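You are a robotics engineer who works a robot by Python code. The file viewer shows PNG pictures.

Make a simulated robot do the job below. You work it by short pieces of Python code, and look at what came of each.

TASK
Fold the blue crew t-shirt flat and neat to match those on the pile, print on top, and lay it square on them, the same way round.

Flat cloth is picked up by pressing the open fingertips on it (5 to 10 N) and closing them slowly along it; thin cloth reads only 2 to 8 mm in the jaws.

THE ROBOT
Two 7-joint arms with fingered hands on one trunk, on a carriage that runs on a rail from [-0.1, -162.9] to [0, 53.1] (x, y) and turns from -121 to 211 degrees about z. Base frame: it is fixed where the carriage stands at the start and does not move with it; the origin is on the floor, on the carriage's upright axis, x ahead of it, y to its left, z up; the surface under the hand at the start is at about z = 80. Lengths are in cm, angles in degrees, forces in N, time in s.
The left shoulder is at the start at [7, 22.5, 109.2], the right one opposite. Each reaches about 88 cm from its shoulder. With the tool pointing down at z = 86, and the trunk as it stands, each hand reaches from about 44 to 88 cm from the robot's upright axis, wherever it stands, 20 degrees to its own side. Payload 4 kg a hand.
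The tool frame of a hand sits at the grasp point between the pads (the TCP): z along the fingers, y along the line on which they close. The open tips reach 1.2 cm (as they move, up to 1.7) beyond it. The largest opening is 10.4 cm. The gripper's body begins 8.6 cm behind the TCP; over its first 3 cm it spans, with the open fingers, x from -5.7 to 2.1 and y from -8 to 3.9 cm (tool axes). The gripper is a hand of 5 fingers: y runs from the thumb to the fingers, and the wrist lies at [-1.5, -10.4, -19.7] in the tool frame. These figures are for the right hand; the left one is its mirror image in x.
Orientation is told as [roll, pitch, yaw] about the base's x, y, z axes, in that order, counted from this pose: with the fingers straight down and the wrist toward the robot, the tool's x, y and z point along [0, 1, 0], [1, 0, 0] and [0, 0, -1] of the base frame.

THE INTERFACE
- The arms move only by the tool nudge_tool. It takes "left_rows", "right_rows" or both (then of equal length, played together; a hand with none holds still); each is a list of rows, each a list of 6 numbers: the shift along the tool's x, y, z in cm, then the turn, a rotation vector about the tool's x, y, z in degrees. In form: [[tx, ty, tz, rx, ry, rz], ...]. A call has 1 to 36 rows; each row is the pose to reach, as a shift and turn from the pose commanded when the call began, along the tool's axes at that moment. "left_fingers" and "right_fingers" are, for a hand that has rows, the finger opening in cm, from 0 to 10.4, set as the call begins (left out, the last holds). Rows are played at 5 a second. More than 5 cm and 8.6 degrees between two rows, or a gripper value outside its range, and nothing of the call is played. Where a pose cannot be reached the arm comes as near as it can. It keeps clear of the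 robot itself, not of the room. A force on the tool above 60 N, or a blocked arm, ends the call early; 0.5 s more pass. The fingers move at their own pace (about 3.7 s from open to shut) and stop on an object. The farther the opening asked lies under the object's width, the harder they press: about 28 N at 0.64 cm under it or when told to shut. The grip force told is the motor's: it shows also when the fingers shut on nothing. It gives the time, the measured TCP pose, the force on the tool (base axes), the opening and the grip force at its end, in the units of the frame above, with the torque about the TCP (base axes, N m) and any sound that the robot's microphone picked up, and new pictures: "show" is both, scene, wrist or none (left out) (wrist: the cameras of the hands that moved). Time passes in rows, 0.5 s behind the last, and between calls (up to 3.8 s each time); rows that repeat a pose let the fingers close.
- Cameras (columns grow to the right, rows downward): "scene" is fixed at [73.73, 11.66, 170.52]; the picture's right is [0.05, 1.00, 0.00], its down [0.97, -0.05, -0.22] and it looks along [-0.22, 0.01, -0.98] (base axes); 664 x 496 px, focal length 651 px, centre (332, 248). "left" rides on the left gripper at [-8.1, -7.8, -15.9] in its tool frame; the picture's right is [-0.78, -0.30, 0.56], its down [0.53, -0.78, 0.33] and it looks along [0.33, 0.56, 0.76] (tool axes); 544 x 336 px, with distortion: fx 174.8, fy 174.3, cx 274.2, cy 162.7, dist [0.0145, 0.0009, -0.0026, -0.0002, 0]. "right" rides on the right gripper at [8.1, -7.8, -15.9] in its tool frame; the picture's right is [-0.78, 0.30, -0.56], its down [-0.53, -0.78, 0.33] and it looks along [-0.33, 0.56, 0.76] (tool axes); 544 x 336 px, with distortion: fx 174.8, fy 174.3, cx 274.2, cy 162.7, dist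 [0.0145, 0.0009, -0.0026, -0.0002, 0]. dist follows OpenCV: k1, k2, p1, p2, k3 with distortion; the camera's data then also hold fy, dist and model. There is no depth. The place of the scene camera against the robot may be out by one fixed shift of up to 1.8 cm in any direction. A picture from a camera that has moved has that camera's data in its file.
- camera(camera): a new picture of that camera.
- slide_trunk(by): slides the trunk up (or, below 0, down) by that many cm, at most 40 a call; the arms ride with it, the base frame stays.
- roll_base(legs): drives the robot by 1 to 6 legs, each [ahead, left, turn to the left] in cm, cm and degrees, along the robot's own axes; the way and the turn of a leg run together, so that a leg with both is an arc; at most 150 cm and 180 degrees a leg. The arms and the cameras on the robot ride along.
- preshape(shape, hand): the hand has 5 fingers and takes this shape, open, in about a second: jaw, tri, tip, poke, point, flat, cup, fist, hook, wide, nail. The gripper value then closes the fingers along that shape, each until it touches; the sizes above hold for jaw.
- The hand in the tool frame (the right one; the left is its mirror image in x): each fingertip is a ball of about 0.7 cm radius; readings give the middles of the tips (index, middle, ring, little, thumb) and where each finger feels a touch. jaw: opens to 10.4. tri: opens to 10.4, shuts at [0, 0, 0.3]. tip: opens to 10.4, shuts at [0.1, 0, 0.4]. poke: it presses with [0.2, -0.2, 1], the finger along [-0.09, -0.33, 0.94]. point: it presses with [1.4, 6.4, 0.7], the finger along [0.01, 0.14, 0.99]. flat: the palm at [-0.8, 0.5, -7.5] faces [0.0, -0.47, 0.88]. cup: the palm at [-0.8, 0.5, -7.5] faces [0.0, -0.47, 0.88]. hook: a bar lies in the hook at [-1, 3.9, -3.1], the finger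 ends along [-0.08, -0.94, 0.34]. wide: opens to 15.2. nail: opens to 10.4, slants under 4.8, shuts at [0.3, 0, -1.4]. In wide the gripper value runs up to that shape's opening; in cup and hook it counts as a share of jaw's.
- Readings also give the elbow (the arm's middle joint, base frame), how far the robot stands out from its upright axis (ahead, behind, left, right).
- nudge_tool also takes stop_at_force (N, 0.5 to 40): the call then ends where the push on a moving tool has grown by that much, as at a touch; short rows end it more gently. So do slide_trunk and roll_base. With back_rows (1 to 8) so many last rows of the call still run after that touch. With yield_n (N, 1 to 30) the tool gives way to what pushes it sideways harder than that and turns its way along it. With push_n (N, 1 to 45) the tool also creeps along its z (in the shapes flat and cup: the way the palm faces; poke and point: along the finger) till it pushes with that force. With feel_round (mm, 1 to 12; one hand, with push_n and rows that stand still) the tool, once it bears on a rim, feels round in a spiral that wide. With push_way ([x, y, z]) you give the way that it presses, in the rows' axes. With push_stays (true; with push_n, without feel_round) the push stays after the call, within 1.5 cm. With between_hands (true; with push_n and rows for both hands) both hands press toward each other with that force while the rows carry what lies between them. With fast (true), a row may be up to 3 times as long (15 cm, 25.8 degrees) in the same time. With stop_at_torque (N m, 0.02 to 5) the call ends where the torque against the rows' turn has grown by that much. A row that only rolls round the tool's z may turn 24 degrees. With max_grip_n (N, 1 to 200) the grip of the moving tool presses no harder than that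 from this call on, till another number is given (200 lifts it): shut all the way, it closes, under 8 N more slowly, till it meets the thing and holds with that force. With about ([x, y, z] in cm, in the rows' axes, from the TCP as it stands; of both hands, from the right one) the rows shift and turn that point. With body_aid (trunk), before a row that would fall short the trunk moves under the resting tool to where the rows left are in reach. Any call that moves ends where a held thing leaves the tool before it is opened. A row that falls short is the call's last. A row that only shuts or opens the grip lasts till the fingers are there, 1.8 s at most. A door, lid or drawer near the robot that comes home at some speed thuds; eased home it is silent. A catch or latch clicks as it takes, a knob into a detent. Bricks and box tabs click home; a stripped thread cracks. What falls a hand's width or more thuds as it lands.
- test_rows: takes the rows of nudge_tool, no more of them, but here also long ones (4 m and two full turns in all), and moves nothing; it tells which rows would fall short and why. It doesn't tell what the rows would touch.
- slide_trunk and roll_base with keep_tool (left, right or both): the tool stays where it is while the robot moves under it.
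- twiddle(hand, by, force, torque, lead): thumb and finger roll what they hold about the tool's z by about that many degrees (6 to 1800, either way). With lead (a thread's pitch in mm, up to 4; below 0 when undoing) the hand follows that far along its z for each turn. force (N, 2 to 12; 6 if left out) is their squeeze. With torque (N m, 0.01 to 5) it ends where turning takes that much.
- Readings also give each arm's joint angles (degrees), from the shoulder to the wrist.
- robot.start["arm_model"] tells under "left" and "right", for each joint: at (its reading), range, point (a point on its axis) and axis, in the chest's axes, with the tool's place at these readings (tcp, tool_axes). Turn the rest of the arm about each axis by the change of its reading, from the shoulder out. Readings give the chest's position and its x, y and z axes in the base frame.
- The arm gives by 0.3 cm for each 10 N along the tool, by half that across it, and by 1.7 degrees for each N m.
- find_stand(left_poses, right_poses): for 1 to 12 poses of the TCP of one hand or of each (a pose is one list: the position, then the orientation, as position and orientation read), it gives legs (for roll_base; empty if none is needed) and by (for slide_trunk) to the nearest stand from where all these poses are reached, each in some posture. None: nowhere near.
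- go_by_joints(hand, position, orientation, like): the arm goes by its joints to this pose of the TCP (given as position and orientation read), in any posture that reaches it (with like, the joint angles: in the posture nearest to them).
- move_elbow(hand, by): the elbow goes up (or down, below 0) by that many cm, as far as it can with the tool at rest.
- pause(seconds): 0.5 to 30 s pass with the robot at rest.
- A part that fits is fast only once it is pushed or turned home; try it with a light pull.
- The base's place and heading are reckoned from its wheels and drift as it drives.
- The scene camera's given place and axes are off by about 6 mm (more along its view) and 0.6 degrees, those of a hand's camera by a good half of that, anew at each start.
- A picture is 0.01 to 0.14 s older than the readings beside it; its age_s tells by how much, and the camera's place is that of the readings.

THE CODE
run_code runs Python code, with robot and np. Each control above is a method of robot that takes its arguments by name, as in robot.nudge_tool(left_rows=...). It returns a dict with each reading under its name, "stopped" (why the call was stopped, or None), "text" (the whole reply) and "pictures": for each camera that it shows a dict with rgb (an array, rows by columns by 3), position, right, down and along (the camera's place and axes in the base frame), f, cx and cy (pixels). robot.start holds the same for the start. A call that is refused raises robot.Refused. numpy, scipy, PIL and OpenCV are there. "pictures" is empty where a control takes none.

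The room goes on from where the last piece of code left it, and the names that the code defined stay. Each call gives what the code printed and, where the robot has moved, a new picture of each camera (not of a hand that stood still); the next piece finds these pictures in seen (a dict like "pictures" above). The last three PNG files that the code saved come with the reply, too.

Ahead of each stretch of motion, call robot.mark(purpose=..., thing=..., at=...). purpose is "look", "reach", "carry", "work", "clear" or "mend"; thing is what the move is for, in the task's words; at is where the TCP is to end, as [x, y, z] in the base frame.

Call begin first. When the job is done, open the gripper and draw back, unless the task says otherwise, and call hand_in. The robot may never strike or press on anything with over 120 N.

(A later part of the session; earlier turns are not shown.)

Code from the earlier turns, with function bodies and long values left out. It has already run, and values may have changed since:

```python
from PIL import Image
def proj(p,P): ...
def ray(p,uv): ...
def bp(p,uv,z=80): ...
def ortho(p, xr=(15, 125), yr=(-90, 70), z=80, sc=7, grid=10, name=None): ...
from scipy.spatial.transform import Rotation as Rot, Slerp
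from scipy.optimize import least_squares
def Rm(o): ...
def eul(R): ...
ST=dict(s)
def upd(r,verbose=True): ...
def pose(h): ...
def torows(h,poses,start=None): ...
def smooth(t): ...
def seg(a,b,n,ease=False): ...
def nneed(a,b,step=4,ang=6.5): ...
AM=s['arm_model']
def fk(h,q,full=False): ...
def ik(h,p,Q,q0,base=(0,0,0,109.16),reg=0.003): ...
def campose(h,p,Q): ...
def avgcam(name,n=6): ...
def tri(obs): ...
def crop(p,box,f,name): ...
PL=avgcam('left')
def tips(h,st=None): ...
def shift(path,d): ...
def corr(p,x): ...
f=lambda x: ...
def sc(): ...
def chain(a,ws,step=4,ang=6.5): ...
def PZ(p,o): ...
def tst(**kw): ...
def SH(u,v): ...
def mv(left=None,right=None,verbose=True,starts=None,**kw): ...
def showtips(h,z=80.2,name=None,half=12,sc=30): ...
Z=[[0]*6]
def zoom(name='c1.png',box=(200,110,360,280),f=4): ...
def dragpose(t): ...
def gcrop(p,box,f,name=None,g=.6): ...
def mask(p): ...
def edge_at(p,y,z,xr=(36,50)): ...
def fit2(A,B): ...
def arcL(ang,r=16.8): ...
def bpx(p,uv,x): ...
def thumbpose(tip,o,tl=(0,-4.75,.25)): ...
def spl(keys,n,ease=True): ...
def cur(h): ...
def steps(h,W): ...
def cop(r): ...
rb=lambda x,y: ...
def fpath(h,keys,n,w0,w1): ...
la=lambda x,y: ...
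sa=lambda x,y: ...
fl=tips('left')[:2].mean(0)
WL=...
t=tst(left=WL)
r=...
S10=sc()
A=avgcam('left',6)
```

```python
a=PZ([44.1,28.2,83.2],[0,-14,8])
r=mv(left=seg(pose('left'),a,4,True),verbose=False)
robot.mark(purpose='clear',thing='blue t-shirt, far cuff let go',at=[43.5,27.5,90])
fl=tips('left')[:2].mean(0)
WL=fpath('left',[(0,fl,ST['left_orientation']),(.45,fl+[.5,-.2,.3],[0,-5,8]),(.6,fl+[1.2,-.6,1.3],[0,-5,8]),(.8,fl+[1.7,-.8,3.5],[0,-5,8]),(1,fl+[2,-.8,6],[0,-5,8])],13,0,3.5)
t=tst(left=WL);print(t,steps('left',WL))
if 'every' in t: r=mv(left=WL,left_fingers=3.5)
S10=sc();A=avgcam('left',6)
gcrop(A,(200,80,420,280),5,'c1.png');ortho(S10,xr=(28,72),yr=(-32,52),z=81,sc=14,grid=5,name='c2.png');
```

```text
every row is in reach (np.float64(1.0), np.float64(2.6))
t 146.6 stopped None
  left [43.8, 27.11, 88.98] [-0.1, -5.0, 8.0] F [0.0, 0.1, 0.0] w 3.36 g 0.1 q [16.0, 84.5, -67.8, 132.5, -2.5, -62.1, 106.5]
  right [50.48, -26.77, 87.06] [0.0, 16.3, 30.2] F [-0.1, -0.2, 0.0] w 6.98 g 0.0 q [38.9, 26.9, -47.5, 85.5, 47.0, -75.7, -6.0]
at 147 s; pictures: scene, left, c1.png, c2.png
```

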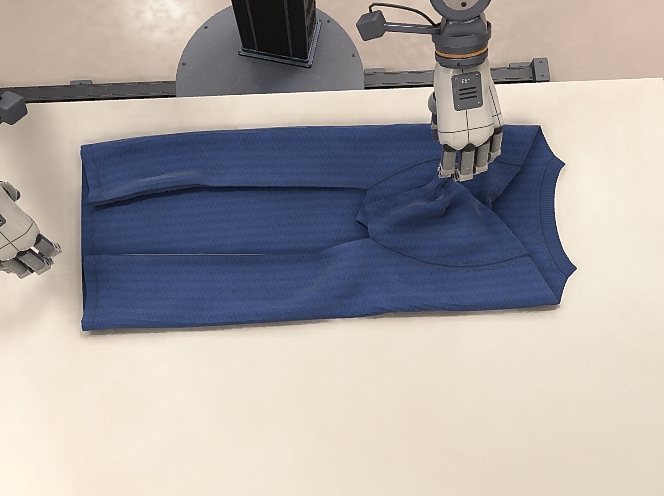

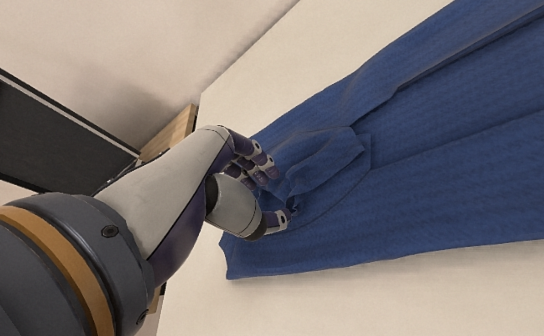

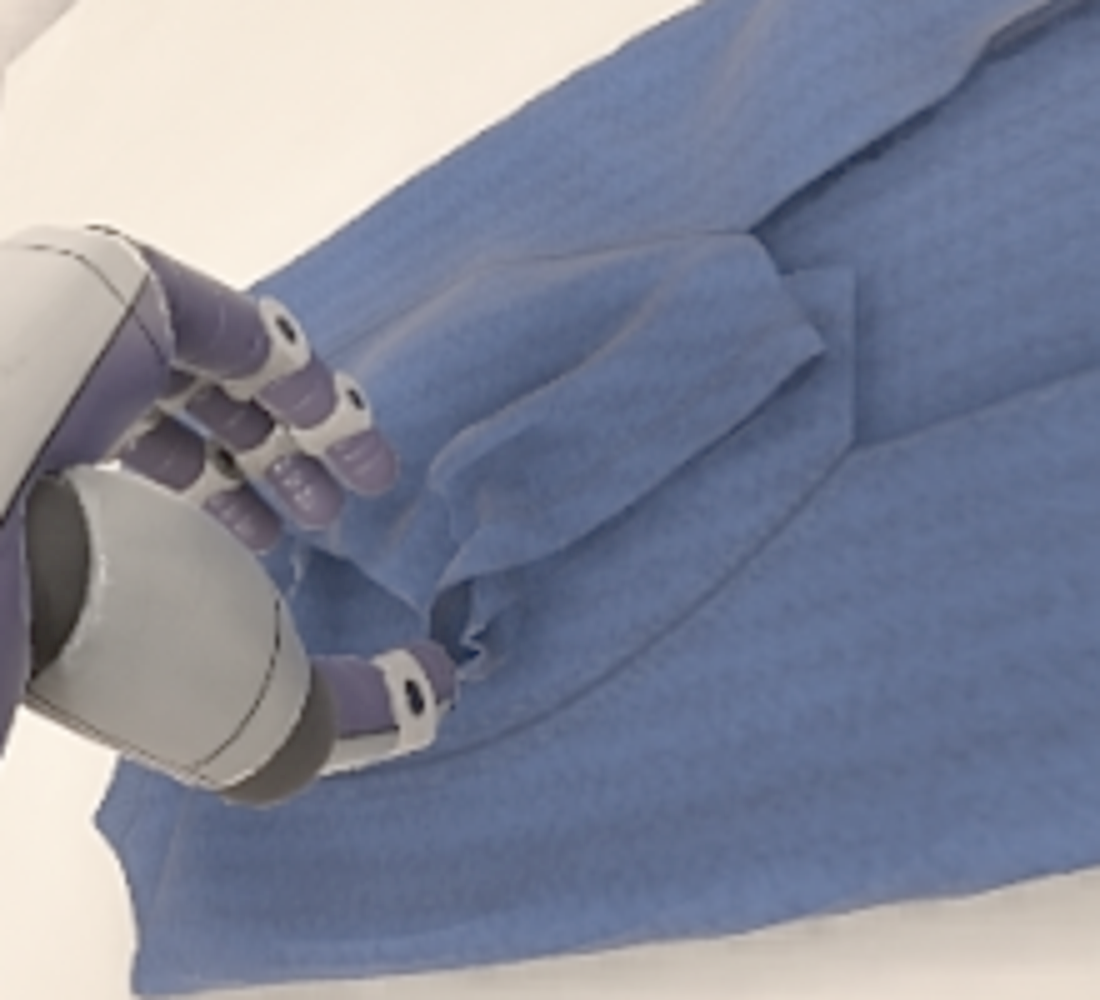

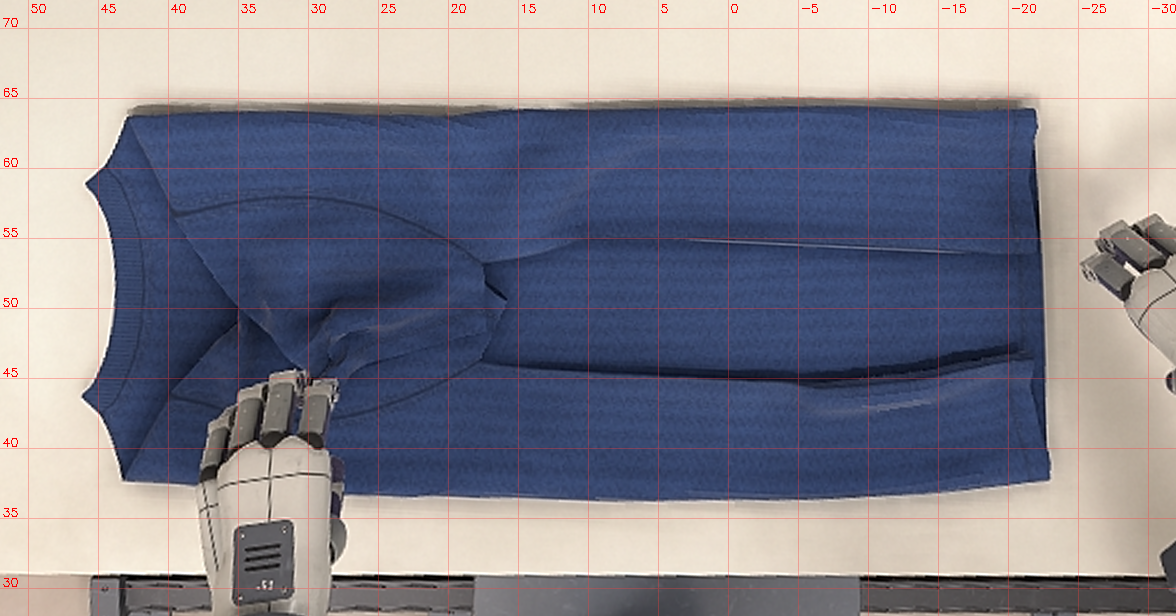

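```python
gcrop(A,(0,40,260,336),4,'c1.png',g=.7);gcrop(PL,(0,100,300,336),4,'c2.png',g=.7)
print(A['position'],PL['position'])
def both(base,LP,RP,qL,qR):
    out=[]
    for h,P,q in(('left',LP,qL),('right',RP,qR)):
        best=None
        for q0 in(q,[40,30,-40,90,30,-60,30],[70,10,-60,80,0,-60,60],[60,60,-60,90,40,-50,40]):
            q_,e=ik(h,P[0],P[1],np.array(q0,float),base)
            if best is None or e<best[1]-.05: best=(q_,e)
        Rb=Rot.from_euler('z',base[2],degrees=True).as_matrix()
        el=Rb@fk(h,best[0],1)[2][3]+[base[0],base[1],base[3]]
        out.append((best[0].round().tolist(),round(best[1],2),el.round().tolist()))
    return out
qL=[40,40,-40,90,30,-60,30];qR=[50,10,-45,80,20,-60,40]
for hd in(-40,-55):
  for nm,by,y,z,p in(('hem',12,-19,81.5,0),('mid',12,5,108,0),('end',52,38,84,0),('end+',52,38,84,20),('fold',45,12,82,0),('hang',45,20,120,-20)):
    print(hd,nm,both((0,by,hd,128),PZ([60.5,y,z],[0,p,-100]),PZ([41,y,z],[0,p,-72]),qL,qR))
```

```text
[ 35.79  17.81 104.13] [ 41.16  30.62 128.26]
-40 hem [([45.0, 17.0, -36.0, 50.0, 66.0, -61.0, -55.0], np.float64(0.01), [44.0, 16.0, 106.0]), ([28.0, -2.0, -57.0, 81.0, -15.0, -96.0, 85.0], np.float64(0.0), [6.0, -18.0, 99.0])]
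-40 mid [([34.0, 58.0, -14.0, 101.0, 89.0, -88.0, -36.0], np.float64(0.0), [47.0, 39.0, 114.0]), ([94.0, -20.0, -92.0, 93.0, 71.0, -112.0, 140.0], np.float64(3.48), [23.0, -19.0, 130.0])]
-40 end [([27.0, 42.0, -30.0, 81.0, 77.0, -64.0, -52.0], np.float64(0.0), [44.0, 73.0, 106.0]), ([24.0, -18.0, -69.0, 76.0, -21.0, -108.0, 95.0], np.float64(0.0), [9.0, 31.0, 99.0])]
-40 end+ [([40.0, 40.0, -46.0, 79.0, 63.0, -75.0, -37.0], np.float64(0.0), [47.0, 69.0, 108.0]), ([26.0, -16.0, -58.0, 79.0, -3.0, -106.0, 89.0], np.float64(0.0), [9.0, 29.0, 99.0])]
-40 fold [([47.0, 14.0, -35.0, 45.0, 64.0, -61.0, -56.0], np.float64(0.01), [44.0, 47.0, 107.0]), ([29.0, -0.0, -56.0, 82.0, -14.0, -95.0, 83.0], np.float64(0.0), [5.0, 14.0, 99.0])]
-40 hang [([57.0, 35.0, -20.0, 88.0, 84.0, -84.0, -29.0], np.float64(0.0), [51.0, 56.0, 114.0]), ([119.0, -8.0, -101.0, 100.0, 75.0, -112.0, 131.0], np.float64(0.01), [18.0, 9.0, 144.0])]
-55 hem [([30.0, 39.0, -30.0, 69.0, 72.0, -57.0, -46.0], np.float64(0.0), [48.0, 19.0, 105.0]), ([32.0, -16.0, -66.0, 66.0, -14.0, -89.0, 82.0], np.float64(0.0), [5.0, -15.0, 101.0])]
-55 mid [([6.0, 48.0, 35.0, 109.0, 81.0, -108.0, -38.0], np.float64(0.0), [46.0, 31.0, 106.0]), ([92.0, -20.0, -90.0, 100.0, 64.0, -104.0, 132.0], np.float64(10.14), [15.0, -24.0, 129.0])]
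-55 end [([-2.0, 57.0, -8.0, 91.0, 85.0, -55.0, -51.0], np.float64(0.01), [46.0, 74.0, 109.0]), ([36.0, -20.0, -90.0, 76.0, 0.0, -102.0, 104.0], np.float64(3.32), [7.0, 26.0, 103.0])]
-55 end+ [([22.0, 63.0, -37.0, 91.0, 73.0, -64.0, -31.0], np.float64(0.0), [51.0, 70.0, 113.0]), ([48.0, -20.0, -90.0, 71.0, 32.0, -94.0, 107.0], np.float64(1.6), [10.0, 22.0, 107.0])]
-55 fold [([33.0, 37.0, -31.0, 66.0, 71.0, -57.0, -46.0], np.float64(0.0), [48.0, 50.0, 106.0]), ([33.0, -14.0, -64.0, 67.0, -12.0, -88.0, 81.0], np.float64(0.0), [5.0, 17.0, 101.0])]
-55 hang [([38.0, 53.0, 2.0, 99.0, 89.0, -84.0, -25.0], np.float64(0.0), [53.0, 56.0, 113.0]), ([112.0, -20.0, -92.0, 90.0, 63.0, -112.0, 119.0], np.float64(0.8), [13.0, 10.0, 140.0])]
at 147 s; pictures: c1.png, c2.png
```

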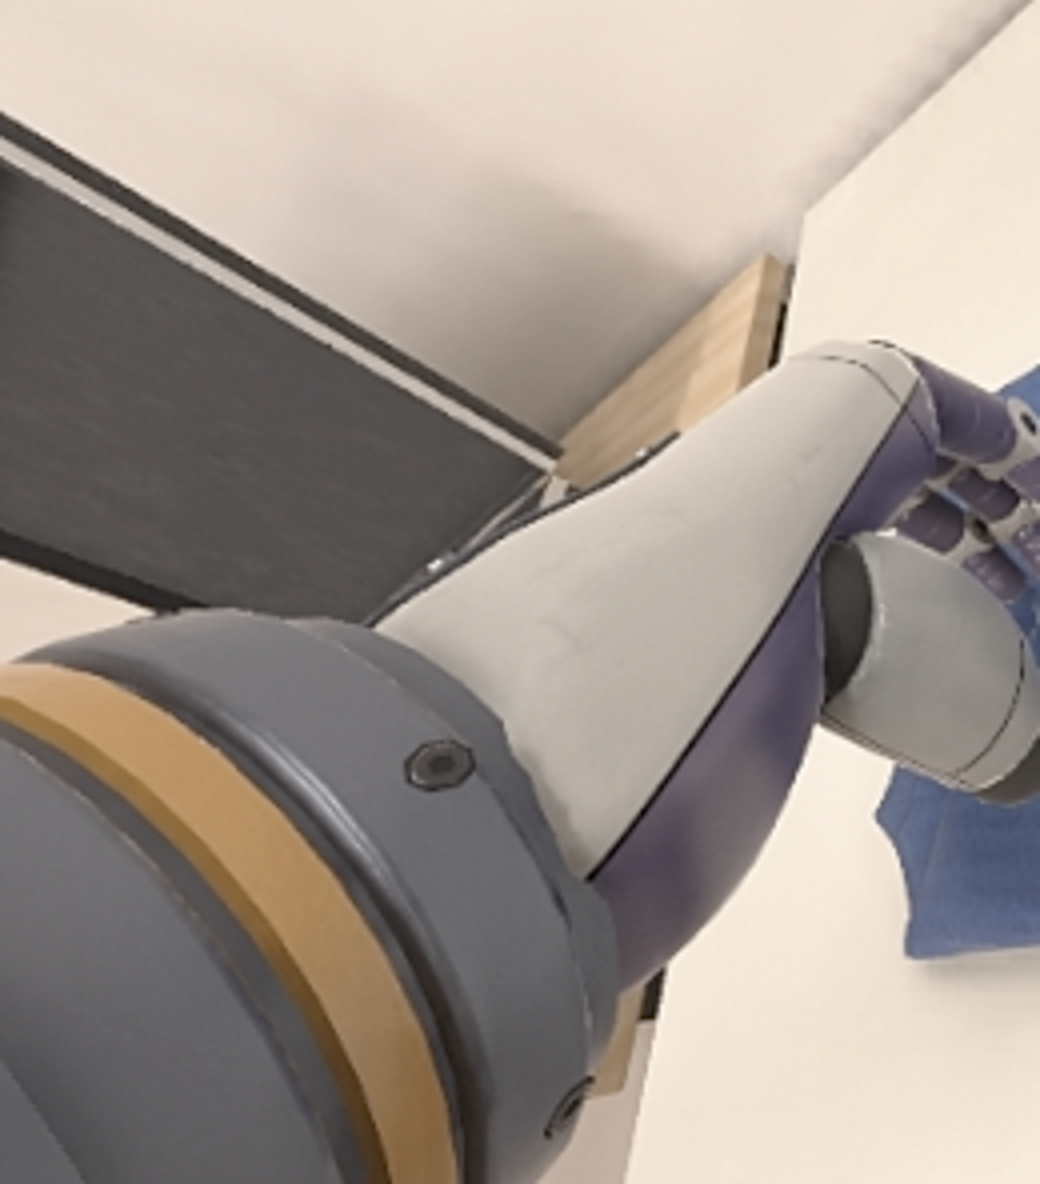

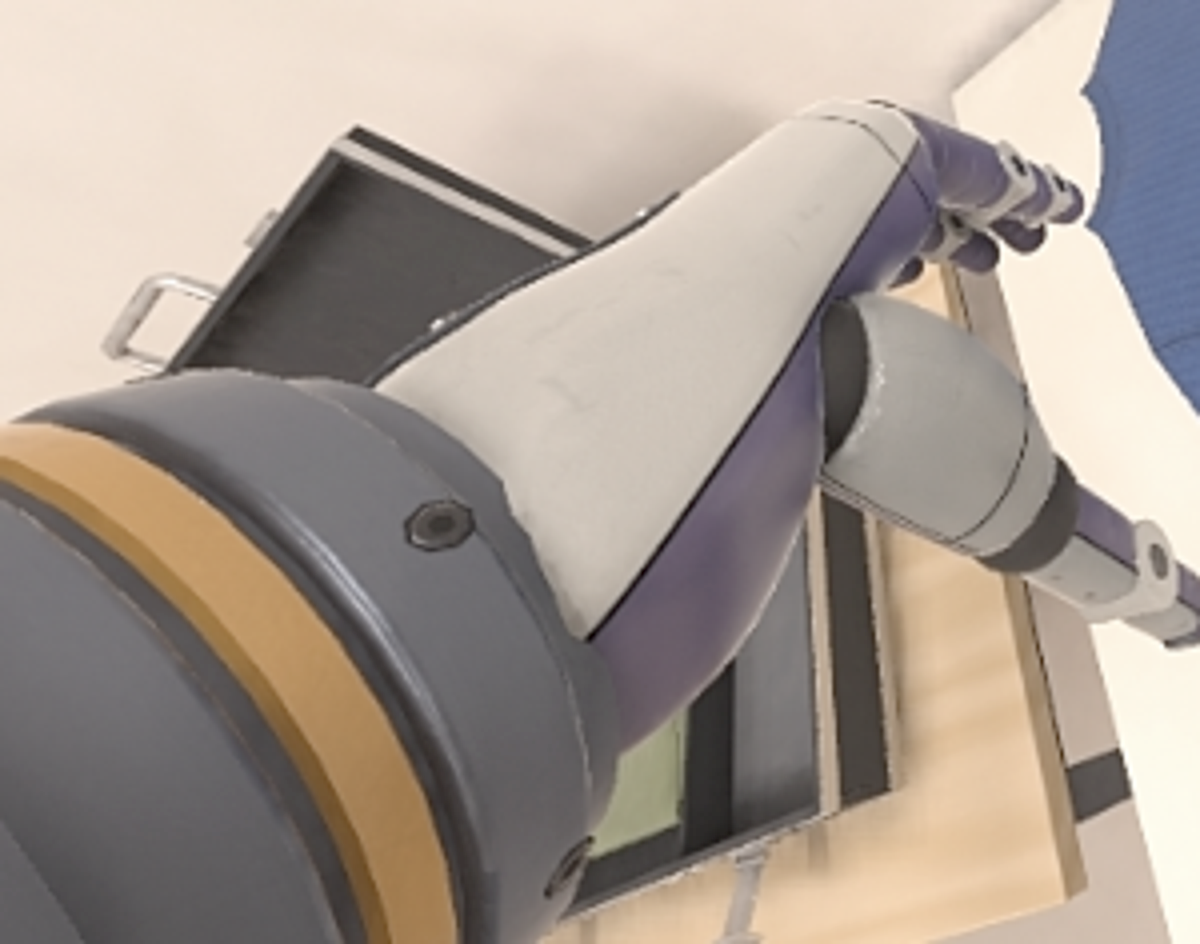

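```python
for z in(80,92): print('bench/case corners at z',z,bp(PL,[(272,322),(224,298),(207,302)],z).round(0).tolist())
def margin(h,q):
    rg=np.array(AM[h]['range']);m=np.minimum(q-rg[:,0],rg[:,1]-q);m[3]=min(m[3],q[3]-15);return m.min()
def bestik(h,P,base):
    Rb=Rot.from_euler('z',base[2],degrees=True).as_matrix()
    pc=Rb.T@(P[0]-[base[0],base[1],base[3]]);Qc=Rb.T@P[1]
    rg=np.array(AM[h]['range'],float);mid=rg.mean(1);hw=(rg[:,1]-rg[:,0])/2
    def f(q):
        p,R=fk(h,q);return np.r_[(p-pc)*3,Rot.from_matrix(R@Qc.T).as_rotvec()*90,(((q-mid)/hw)**4)*.5]
    r_=least_squares(f,np.array([40,25,-45,85,25,-65,30 if h=='right' else -20.]),max_nfev=40)
    return r_.x,np.linalg.norm(r_.fun[:6])/3
for hd,zc in((-35,130),(-45,130),(-45,136)):
  for nm,by,y,z,p,yl,yr in(('hem',14,-19,81.5,0,-100,-72),('up',14,-8,98.5,0,-95,-62),('end',51,36,84,0,-90,-60),('end-',51,36,84,-20,-90,-55),('fold',44,12,82,0,-98,-78)):
    o=[]
    for h,P in(('left',PZ([60.5,y,z],[0,p,yl])),('right',PZ([41,y,z],[0,p,yr]))):
        q,e=bestik(h,P,(0,by,hd,zc));o.append((q.round().astype(int).tolist(),round(float(e),1),int(margin(h,q))))
    print(hd,zc,nm,o)
```

```text
bench/case corners at z 80 [[35.0, 69.0, 80.0], [44.0, 85.0, 80.0], [44.0, 93.0, 80.0]]
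bench/case corners at z 92 [[36.0, 59.0, 92.0], [43.0, 72.0, 92.0], [44.0, 78.0, 92.0]]
-35 130 hem [([57, 6, -57, 25, 87, -51, -67], 0.0, 9), ([52, 12, -91, 83, 20, -92, 115], 0.0, 22)]
-35 130 up [([60, 40, -62, 81, 84, -60, -30], 0.0, 55), ([91, 0, -111, 102, 58, -94, 134], 0.0, 20)]
-35 130 end [([36, 40, -48, 77, 76, -52, -40], 0.0, 62), ([21, -10, -66, 84, -22, -101, 86], 0.0, 13)]
-35 130 end- [([18, 30, -16, 75, 84, -55, -68], 0.0, 52), ([11, -11, -68, 81, -51, -92, 84], 0.0, 12)]
-35 130 fold [([55, 11, -58, 35, 84, -51, -59], 0.0, 19), ([23, -2, -48, 81, -22, -97, 86], 0.0, 18)]
-45 130 hem [([46, 24, -47, 48, 77, -53, -54], 0.0, 33), ([49, 1, -87, 73, 13, -90, 105], 0.0, 23)]
-45 130 up [([51, 56, -55, 91, 85, -57, -26], 0.0, 53), ([86, -9, -107, 94, 54, -95, 125], 0.0, 13)]
-45 130 end [([21, 51, -34, 85, 76, -50, -38], 0.0, 58), ([36, -14, -86, 76, -1, -99, 98], 0.0, 8)]
-45 130 end- [([4, 34, 0, 82, 84, -56, -67], 0.0, 56), ([16, -15, -78, 75, -45, -90, 86], 0.0, 7)]
-45 130 fold [([45, 26, -47, 54, 75, -52, -49], 0.0, 38), ([49, -2, -88, 71, 15, -94, 110], 0.0, 20)]
-45 136 hem [([47, 15, -42, 30, 80, -49, -70], 0.0, 14), ([40, -3, -81, 61, 3, -81, 101], 0.0, 19)]
-45 136 up [([43, 52, -50, 86, 81, -55, -31], 0.0, 57), ([60, -6, -93, 90, 25, -104, 109], 0.0, 10)]
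-45 136 end [([17, 43, -29, 76, 74, -49, -47], 0.0, 60), ([31, -15, -85, 66, -8, -90, 98], 0.0, 7)]
-45 136 end- [([8, 39, -16, 71, 102, -43, -80], 0.0, 55), ([17, -16, -82, 63, -43, -85, 97], 0.0, 6)]
-45 136 fold [([44, 19, -43, 38, 78, -48, -63], 0.0, 22), ([47, -5, -93, 60, 15, -84, 113], 0.0, 17)]
at 147 s; pictures: none, as the robot has not moved
```

```python
def base():
    c=ST['chest position'];ax=ST['chest axes'][0];return (c[0],c[1],np.degrees(np.arctan2(ax[1],ax[0])),c[2])
def rel(P,bto,bfrom=None):
    # pose that, from the present stand, is the same relative to the chest as P is from stand bto
    b=bfrom or base();Rt=Rot.from_euler('z',bto[2],degrees=True).as_matrix();Rf=Rot.from_euler('z',b[2],degrees=True).as_matrix()
    p=Rf@Rt.T@(P[0]-[bto[0],bto[1],bto[3]])+[b[0],b[1],b[3]]
    return (p,Rf@Rt.T@P[1])
print(base(),ST['robot x, y, heading'],ST['chest axes'])
B1=(0,11,-40,base()[3]);B2_=(0,51,-40,base()[3]);B3=(0,44,-40,base()[3])
hL=PZ([60.3,-19,89],[0,0,-100]);hR=PZ([41,-19,89],[0,0,-70])
seqL=[rel(hL,B1),rel(PZ([60.3,-19,81.5],[0,0,-100]),B1),rel(PZ([60.3,-8,96],[0,0,-95]),B1),rel(PZ([60.3,36,84],[0,0,-92]),B2_),rel(PZ([60.3,30,90],[0,0,-92]),B2_),rel(PZ([60.3,12,82],[0,0,-98]),B3)]
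seqR=[rel(hR,B1),rel(PZ([41,-19,81.5],[0,0,-70]),B1),rel(PZ([41,-8,96],[0,0,-62]),B1),rel(PZ([41,36,84],[0,0,-58]),B2_),rel(PZ([41,30,90],[0,0,-58]),B2_),rel(PZ([41,12,82],[0,0,-76]),B3)]
print(seqL[0][0],seqR[0][0])
print(tst(left=seqL,right=seqR))
```

```text
(-0.0, -0.0, np.float64(-14.258582938373674), 130.11) [-0.02, 0.17, -14.3] [[0.9692, -0.2463, 0.0], [0.2463, 0.9692, 0.0], [0.0, 0.0, 1.0]]
[67.34533738 -0.83398654 89.        ] [49.96060551 -9.21617585 89.        ]
every row is in reach
at 147 s; pictures: scene
```

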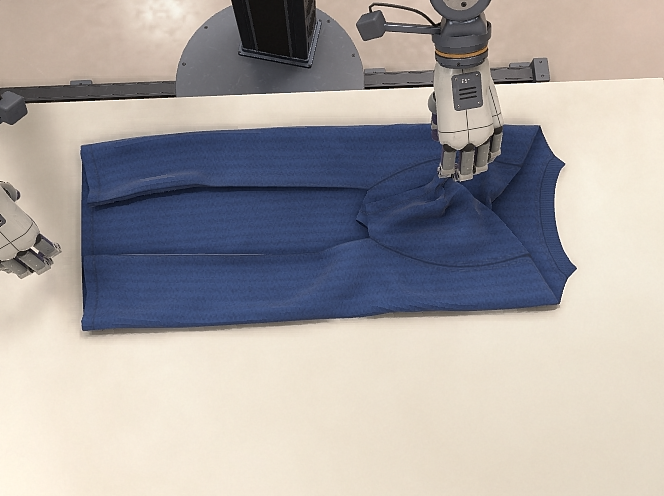

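```python
S11=sc()
a,b=seqL[0],seqR[0]
WL=spl([(0,*cur('left')),(.5,[57,14,91],[0,-2,-33]),(1,a[0],eul(a[1]))],15)
WR=spl([(0,*cur('right')),(.5,[50.3,-19,89],[0,8,-7]),(1,b[0],eul(b[1]))],15)
t=tst(left=WL,right=WR);print(t,steps('left',WL),steps('right',WR))
robot.mark(purpose='reach',thing='blue t-shirt, hem',at=[60.3,-19,82])
if 'every' in t:
    r=mv(WL,WR,left_fingers=4.5,right_fingers=4.5)
    m=np.radians(-27)
    r=upd(robot.roll_base(legs=[[11*np.sin(m),11*np.cos(m),-25.7]]));print(r['robot x, y, heading'],base(),r['left_elbow'],r['right_elbow'])
    Image.fromarray(np.hstack([showtips('left',z=80.8),showtips('right',z=80.8)])).save('c2.png')
```

```text
every row is in reach (np.float64(2.9), np.float64(6.6)) (np.float64(1.5), np.float64(6.1))
t 150.6 stopped None
  left [67.49, -0.77, 89.03] [-0.2, -0.2, -74.2] F [-0.2, 0.1, 0.0] w 4.35 g 0.1 q [60.0, 31.8, -72.3, 61.4, 92.6, -49.1, -43.6]
  right [50.0, -9.19, 89.08] [0.4, -0.2, -44.3] F [-0.3, -0.3, -0.1] w 4.46 g 0.1 q [29.0, -2.8, -55.5, 89.2, -15.2, -103.2, 79.4]
t 152.8 stopped None
  left [60.34, -19.45, 89.03] [0.2, -0.1, -100.2] F [-0.2, 0.3, 0.0] w 4.35 g 0.0 q [60.0, 31.9, -72.4, 61.8, 92.2, -48.8, -43.4]
  right [40.91, -19.44, 89.06] [0.4, -0.2, -70.2] F [-0.2, 0.1, -0.3] w 4.46 g 0.0 q [29.0, -2.8, -55.5, 89.1, -15.2, -103.1, 79.3]
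[0.15, 10.87, -40.0] (-0.04, 10.75, np.float64(-40.24207816345399), 130.1) [50.4, 19.0, 115.7] [6.2, -19.71, 101.0]
at 153 s; pictures: scene, right, left, c2.png
```

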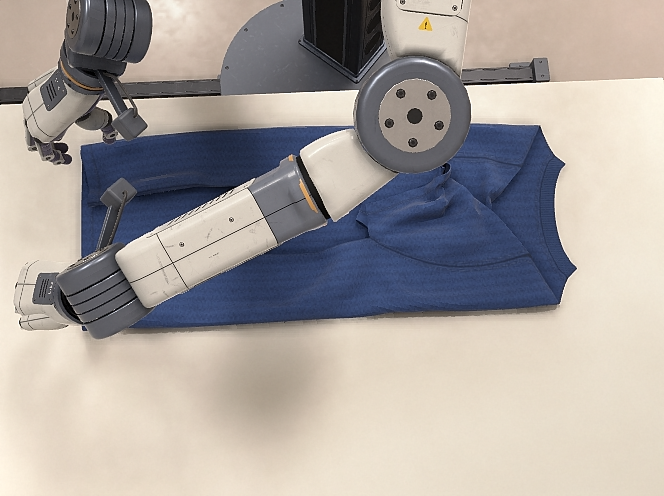

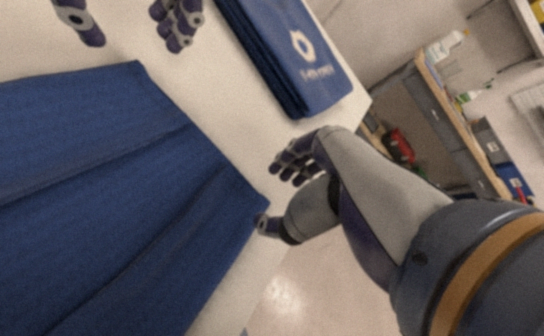

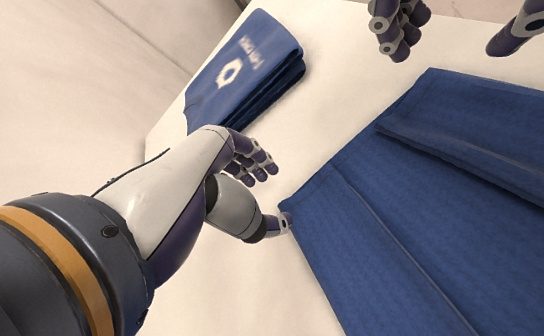

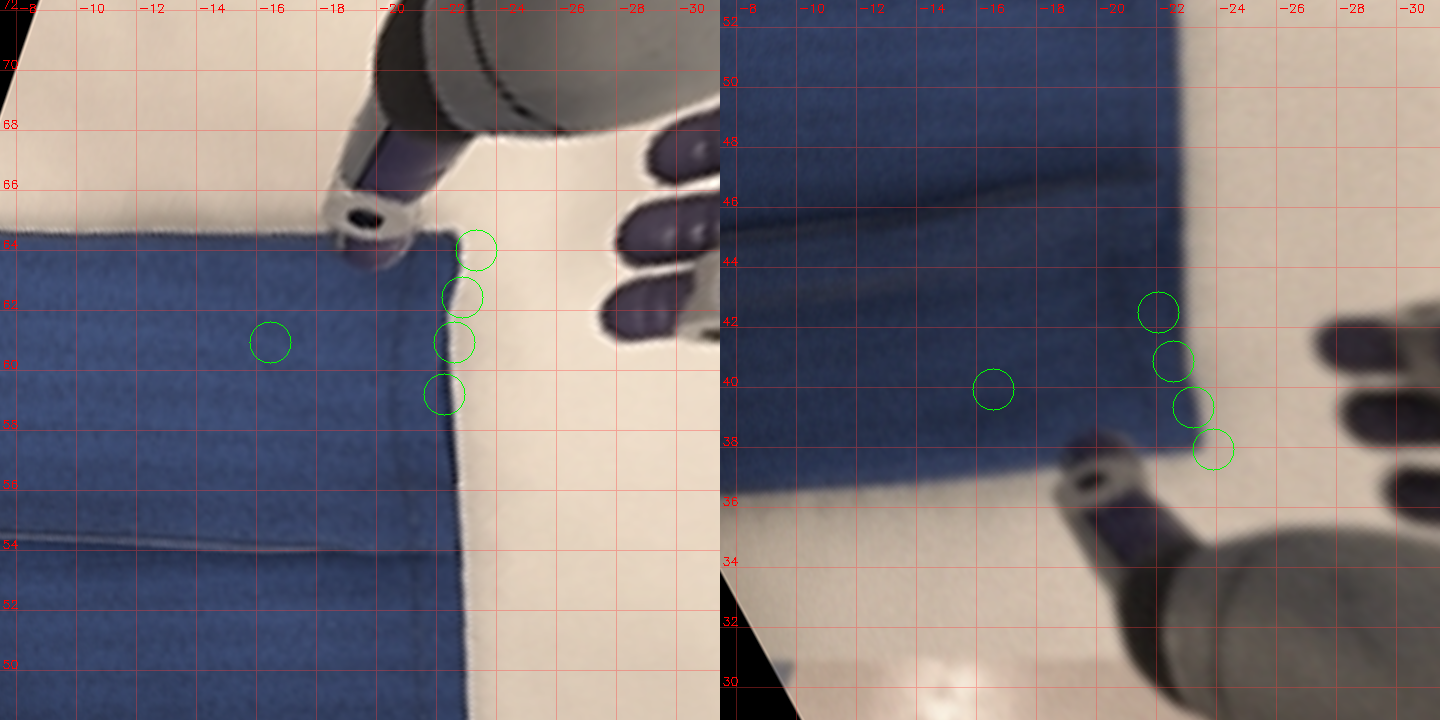

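```python
PL2=avgcam('left',5);PR2=avgcam('right',6)
a=PZ([60.6,-18.2,82.3],[0,0.3,-99]);b=PZ([41.2,-18.5,82.3],[0,0.0,-72])
r=mv(seg(pose('left'),a,6,True),seg(pose('right'),b,6,True),verbose=False)
r=upd(robot.nudge_tool(left_rows=Z*5,right_rows=Z*5,push_n=8));cop(r)
Image.fromarray(np.hstack([showtips('left',z=80.8),showtips('right',z=80.8)])).save('c2.png')
```

```text
t 156.0 stopped None
  left [60.58, -18.27, 81.59] [0.1, -0.2, -99.1] F [-0.1, 0.4, 7.5] w 4.46 g 0.1 q [53.8, 27.3, -70.5, 50.7, 95.1, -44.3, -54.1]
  right [41.17, -18.52, 81.55] [0.3, -0.5, -71.9] F [-0.2, -1.0, 6.9] w 4.61 g 0.1 q [32.1, -1.4, -66.6, 77.0, -8.7, -94.8, 93.5]
   left centre of push [0.3 1.7] [[-0.63, 2.99, 0.4], [1.11, 2.99, 0.35], [2.67, 3.0, 0.04], [4.29, 3.19, -1.18], [0.01, -3.13, 0.28]]
   right centre of push [-0.6 -0.4] [[0.55, 2.91, 0.29], [-1.12, 2.92, 0.4], [-2.76, 3.02, 0.01], [-4.3, 3.19, -1.19], [-0.02, -3.16, 0.33]]
at 156 s; pictures: scene, right, left, c2.png
```

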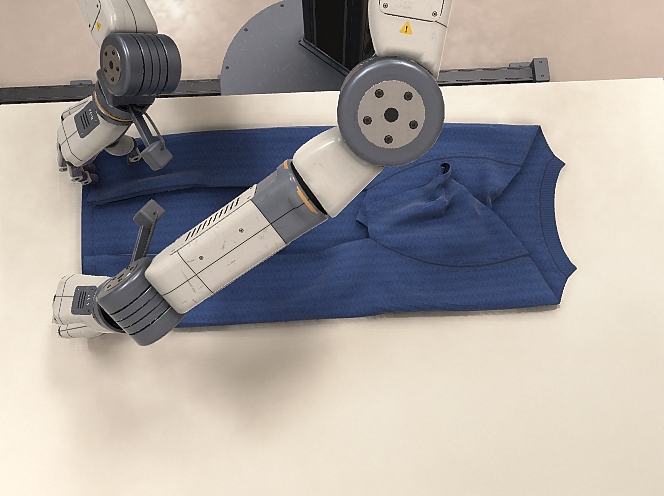

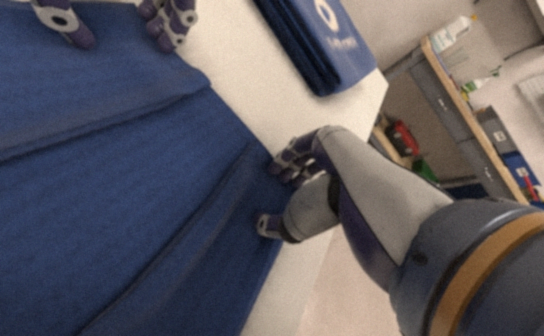

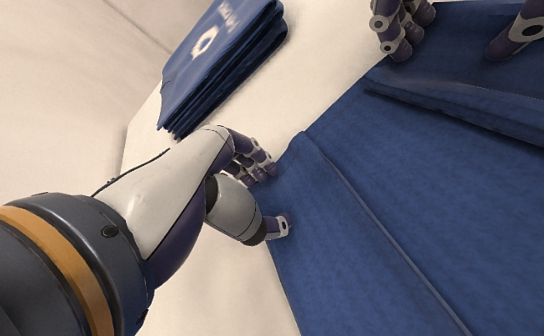

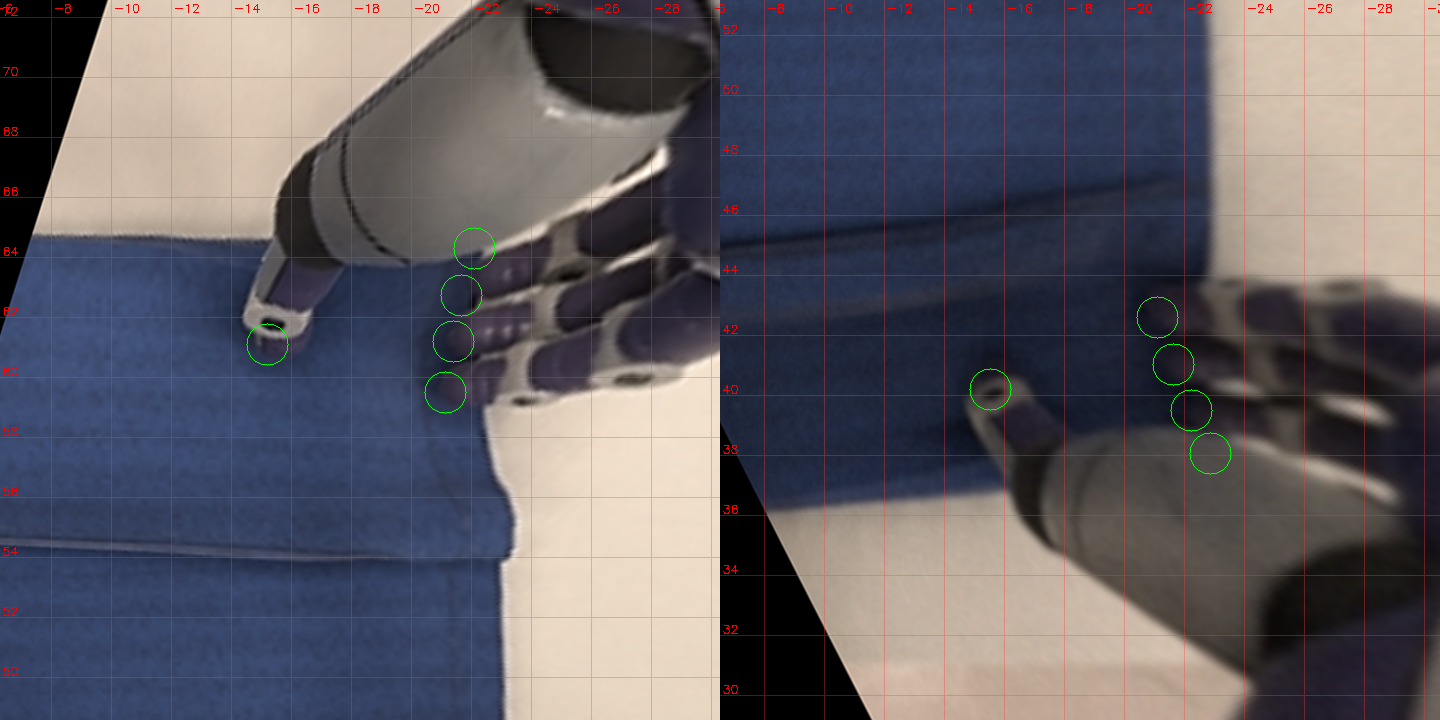

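```python
r=upd(robot.nudge_tool(left_rows=Z*14,right_rows=Z*14,push_n=8,left_fingers=0,right_fingers=0,max_grip_n=7.5));cop(r)
zoom(box=(170,80,400,290),f=3)
S12=sc();ortho(S12,xr=(28,72),yr=(-32,52),z=81,sc=14,grid=5,name='c2.png');
```

```text
t 161.7 stopped None
  left [60.56, -18.17, 81.52] [0.1, 0.0, -99.0] F [-0.4, 1.8, 8.0] w 0.99 g 7.4 q [53.7, 27.3, -70.5, 50.6, 95.0, -44.4, -54.0]
  right [41.2, -18.41, 81.62] [0.4, -0.4, -71.8] F [-0.2, 0.6, 7.9] w 0.06 g 7.7 q [32.1, -1.4, -66.4, 77.0, -8.6, -94.8, 93.4]
   left centre of push [0.1 0.9] [[-0.65, 1.76, 0.3], [1.11, 1.59, 0.34], [2.78, 1.38, 0.08], [4.32, 1.53, -1.19], [-0.1, -0.06, 0.18]]
   right centre of push [ 0.4 -0. ] [[0.65, 0.6, 0.47], [-1.11, 0.5, 0.35], [-2.85, 0.0, -0.02], [-4.24, 0.24, -1.16], [0.08, -1.41, 0.32]]
at 162 s; pictures: scene, right, left, c1.png, c2.png
```

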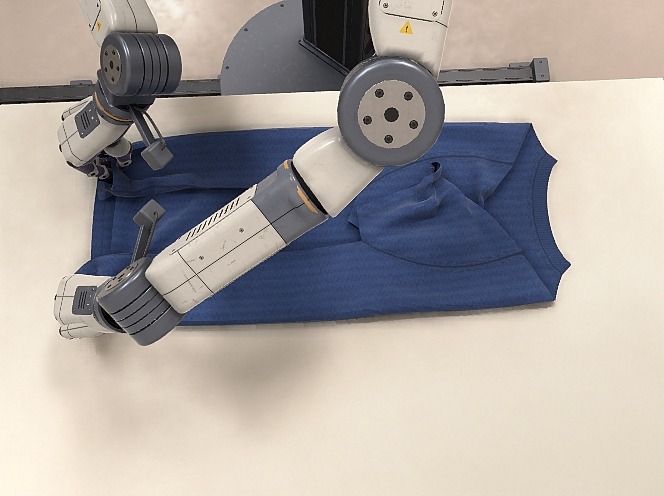

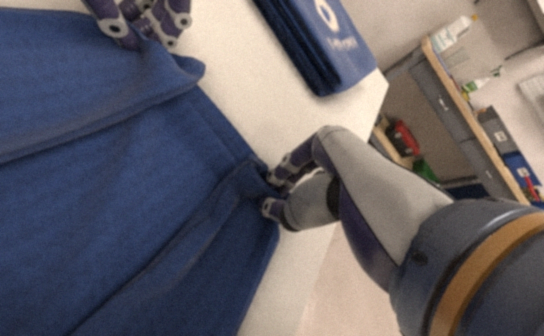

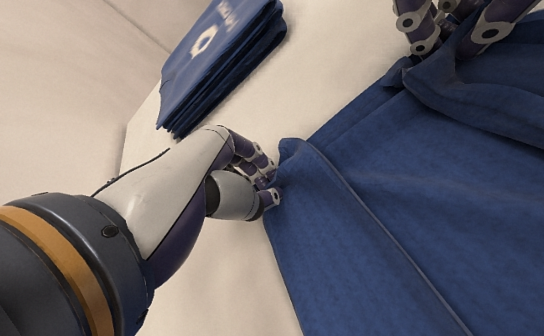

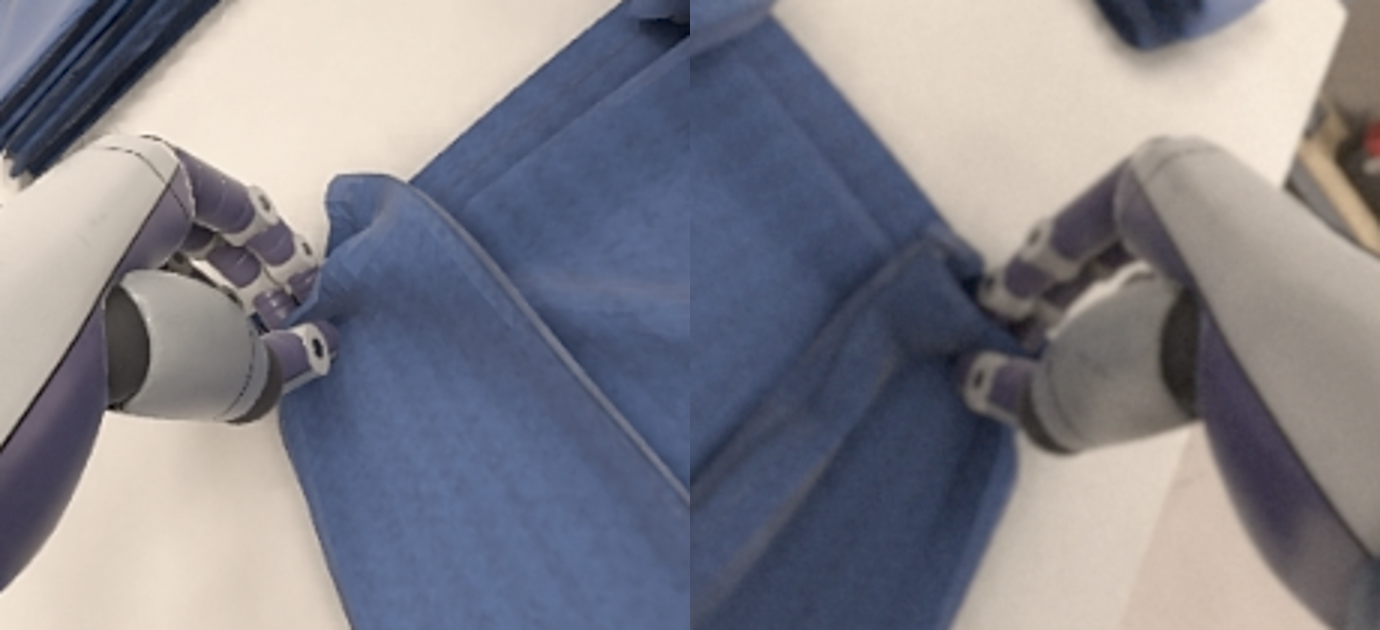

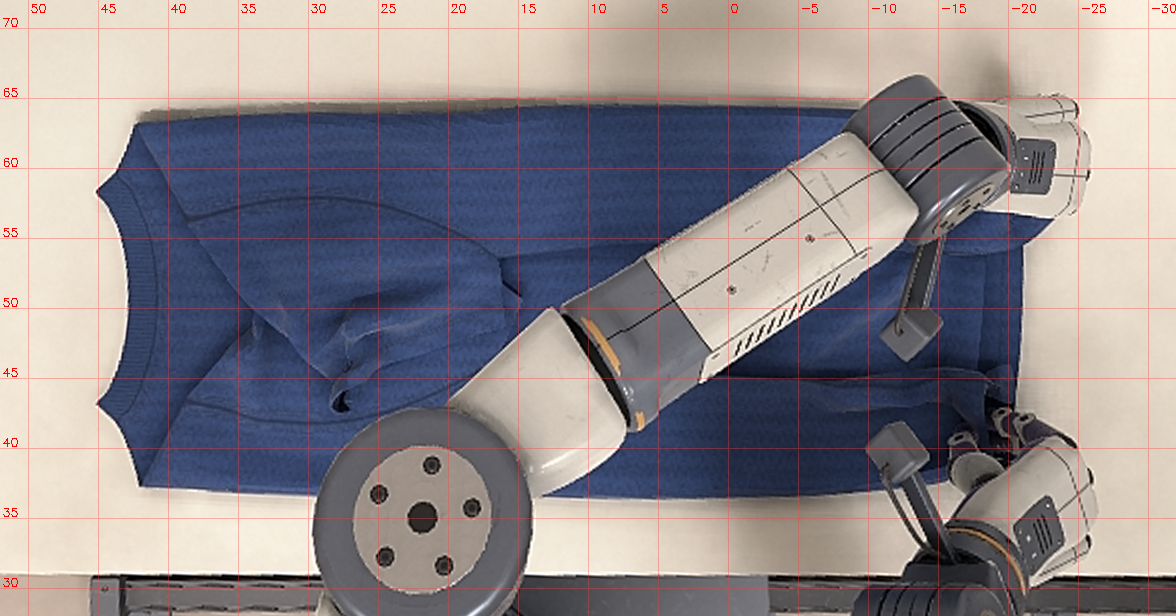

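```python
WL=spl([(0,*cur('left')),(.22,[60.6,-17.8,85],[0,0,-99]),(.62,[60.6,-14.3,91.5],[0,0,-97]),(1,[60.6,-8.5,96.5],[0,0,-95])],12)
WR=spl([(0,*cur('right')),(.22,[41.1,-17.8,85],[0,0,-71]),(.62,[41.0,-14.3,91.5],[0,0,-67]),(1,[41,-8.5,96.5],[0,0,-62])],12)
t=tst(left=WL,right=WR);print(t)
robot.mark(purpose='work',thing='blue t-shirt, folded in half, hem to the shoulders',at=[60.6,35,85])
if 'every' in t: r=mv(WL,WR,max_grip_n=14)
print(r['left_fingertips'],r['right_fingertips'])
zoom(box=(120,40,420,320),f=2)
```

```text
every row is in reach
t 164.8 stopped None
  left [60.66, -8.62, 96.05] [-0.1, 0.1, -95.4] F [0.0, 0.0, -0.2] w 0.91 g 14.1 q [59.1, 53.6, -69.4, 87.3, 90.7, -51.2, -31.0]
  right [41.14, -8.7, 96.11] [-0.5, 0.4, -62.3] F [-0.1, -0.1, -0.4] w 0.0 g 13.8 q [55.1, -5.5, -83.7, 94.3, 19.7, -114.7, 105.0]
[[-0.51, 1.83, 0.29], [1.11, 1.59, 0.34], [2.78, 1.38, 0.08], [4.32, 1.53, -1.19], [-0.11, 0.27, -0.03]] [[0.75, 0.55, 0.41], [-1.04, 0.43, 0.39], [-2.85, 0.0, -0.02], [-4.24, 0.24, -1.16], [0.12, -1.21, 0.3]]
at 165 s; pictures: scene, right, left, c1.png
```

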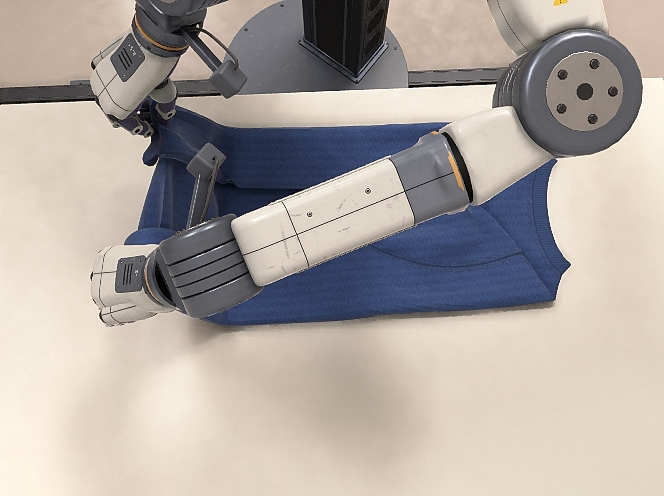

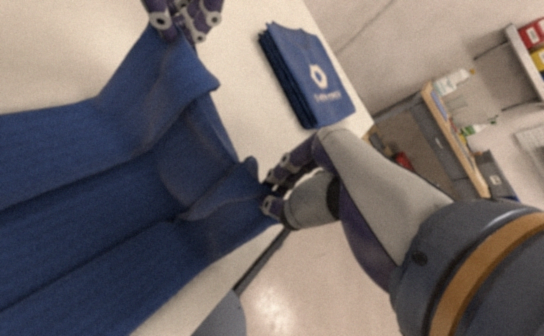

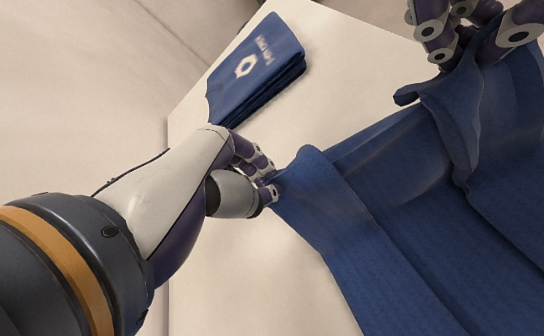

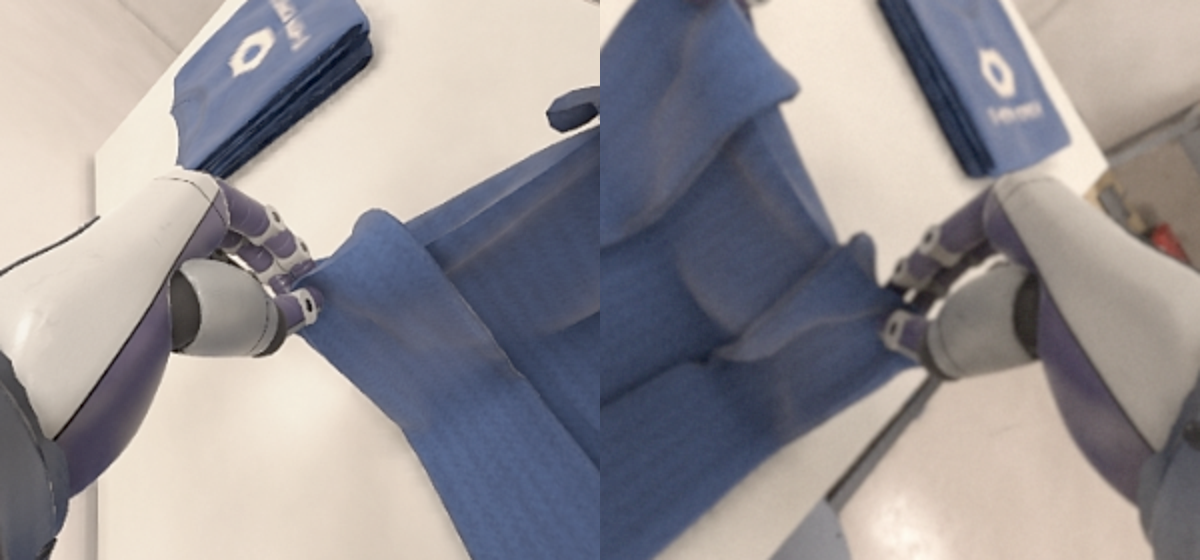

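```python
def drive_y(dy,turn=0,**kw):
    m=np.radians(ST['robot x, y, heading'][2]+turn/2)
    return upd(robot.roll_base(legs=[[float(dy*np.sin(m)),float(dy*np.cos(m)),turn]],**kw))
r=upd(robot.slide_trunk(by=4.5),False)
r=drive_y(24.5)
print(r['robot x, y, heading'],r['left_elbow'])
zoom(box=(0,0,544,336),f=1)
```

```text
t 168.6 stopped None
  left [60.75, 15.72, 100.49] [-0.2, 0.1, -94.8] F [-0.1, -0.1, -0.2] w 0.91 g 13.6 q [59.9, 53.9, -70.8, 87.5, 90.9, -50.5, -30.2]
  right [41.28, 15.59, 100.54] [-0.4, 0.6, -62.2] F [-0.3, -0.2, -0.1] w 0.0 g 14.2 q [55.1, -5.4, -83.6, 94.3, 19.8, -114.5, 105.0]
[-0.02, 35.43, -40.2] [51.4, 55.6, 124.4]
at 169 s; pictures: scene, right, left, c1.png
```

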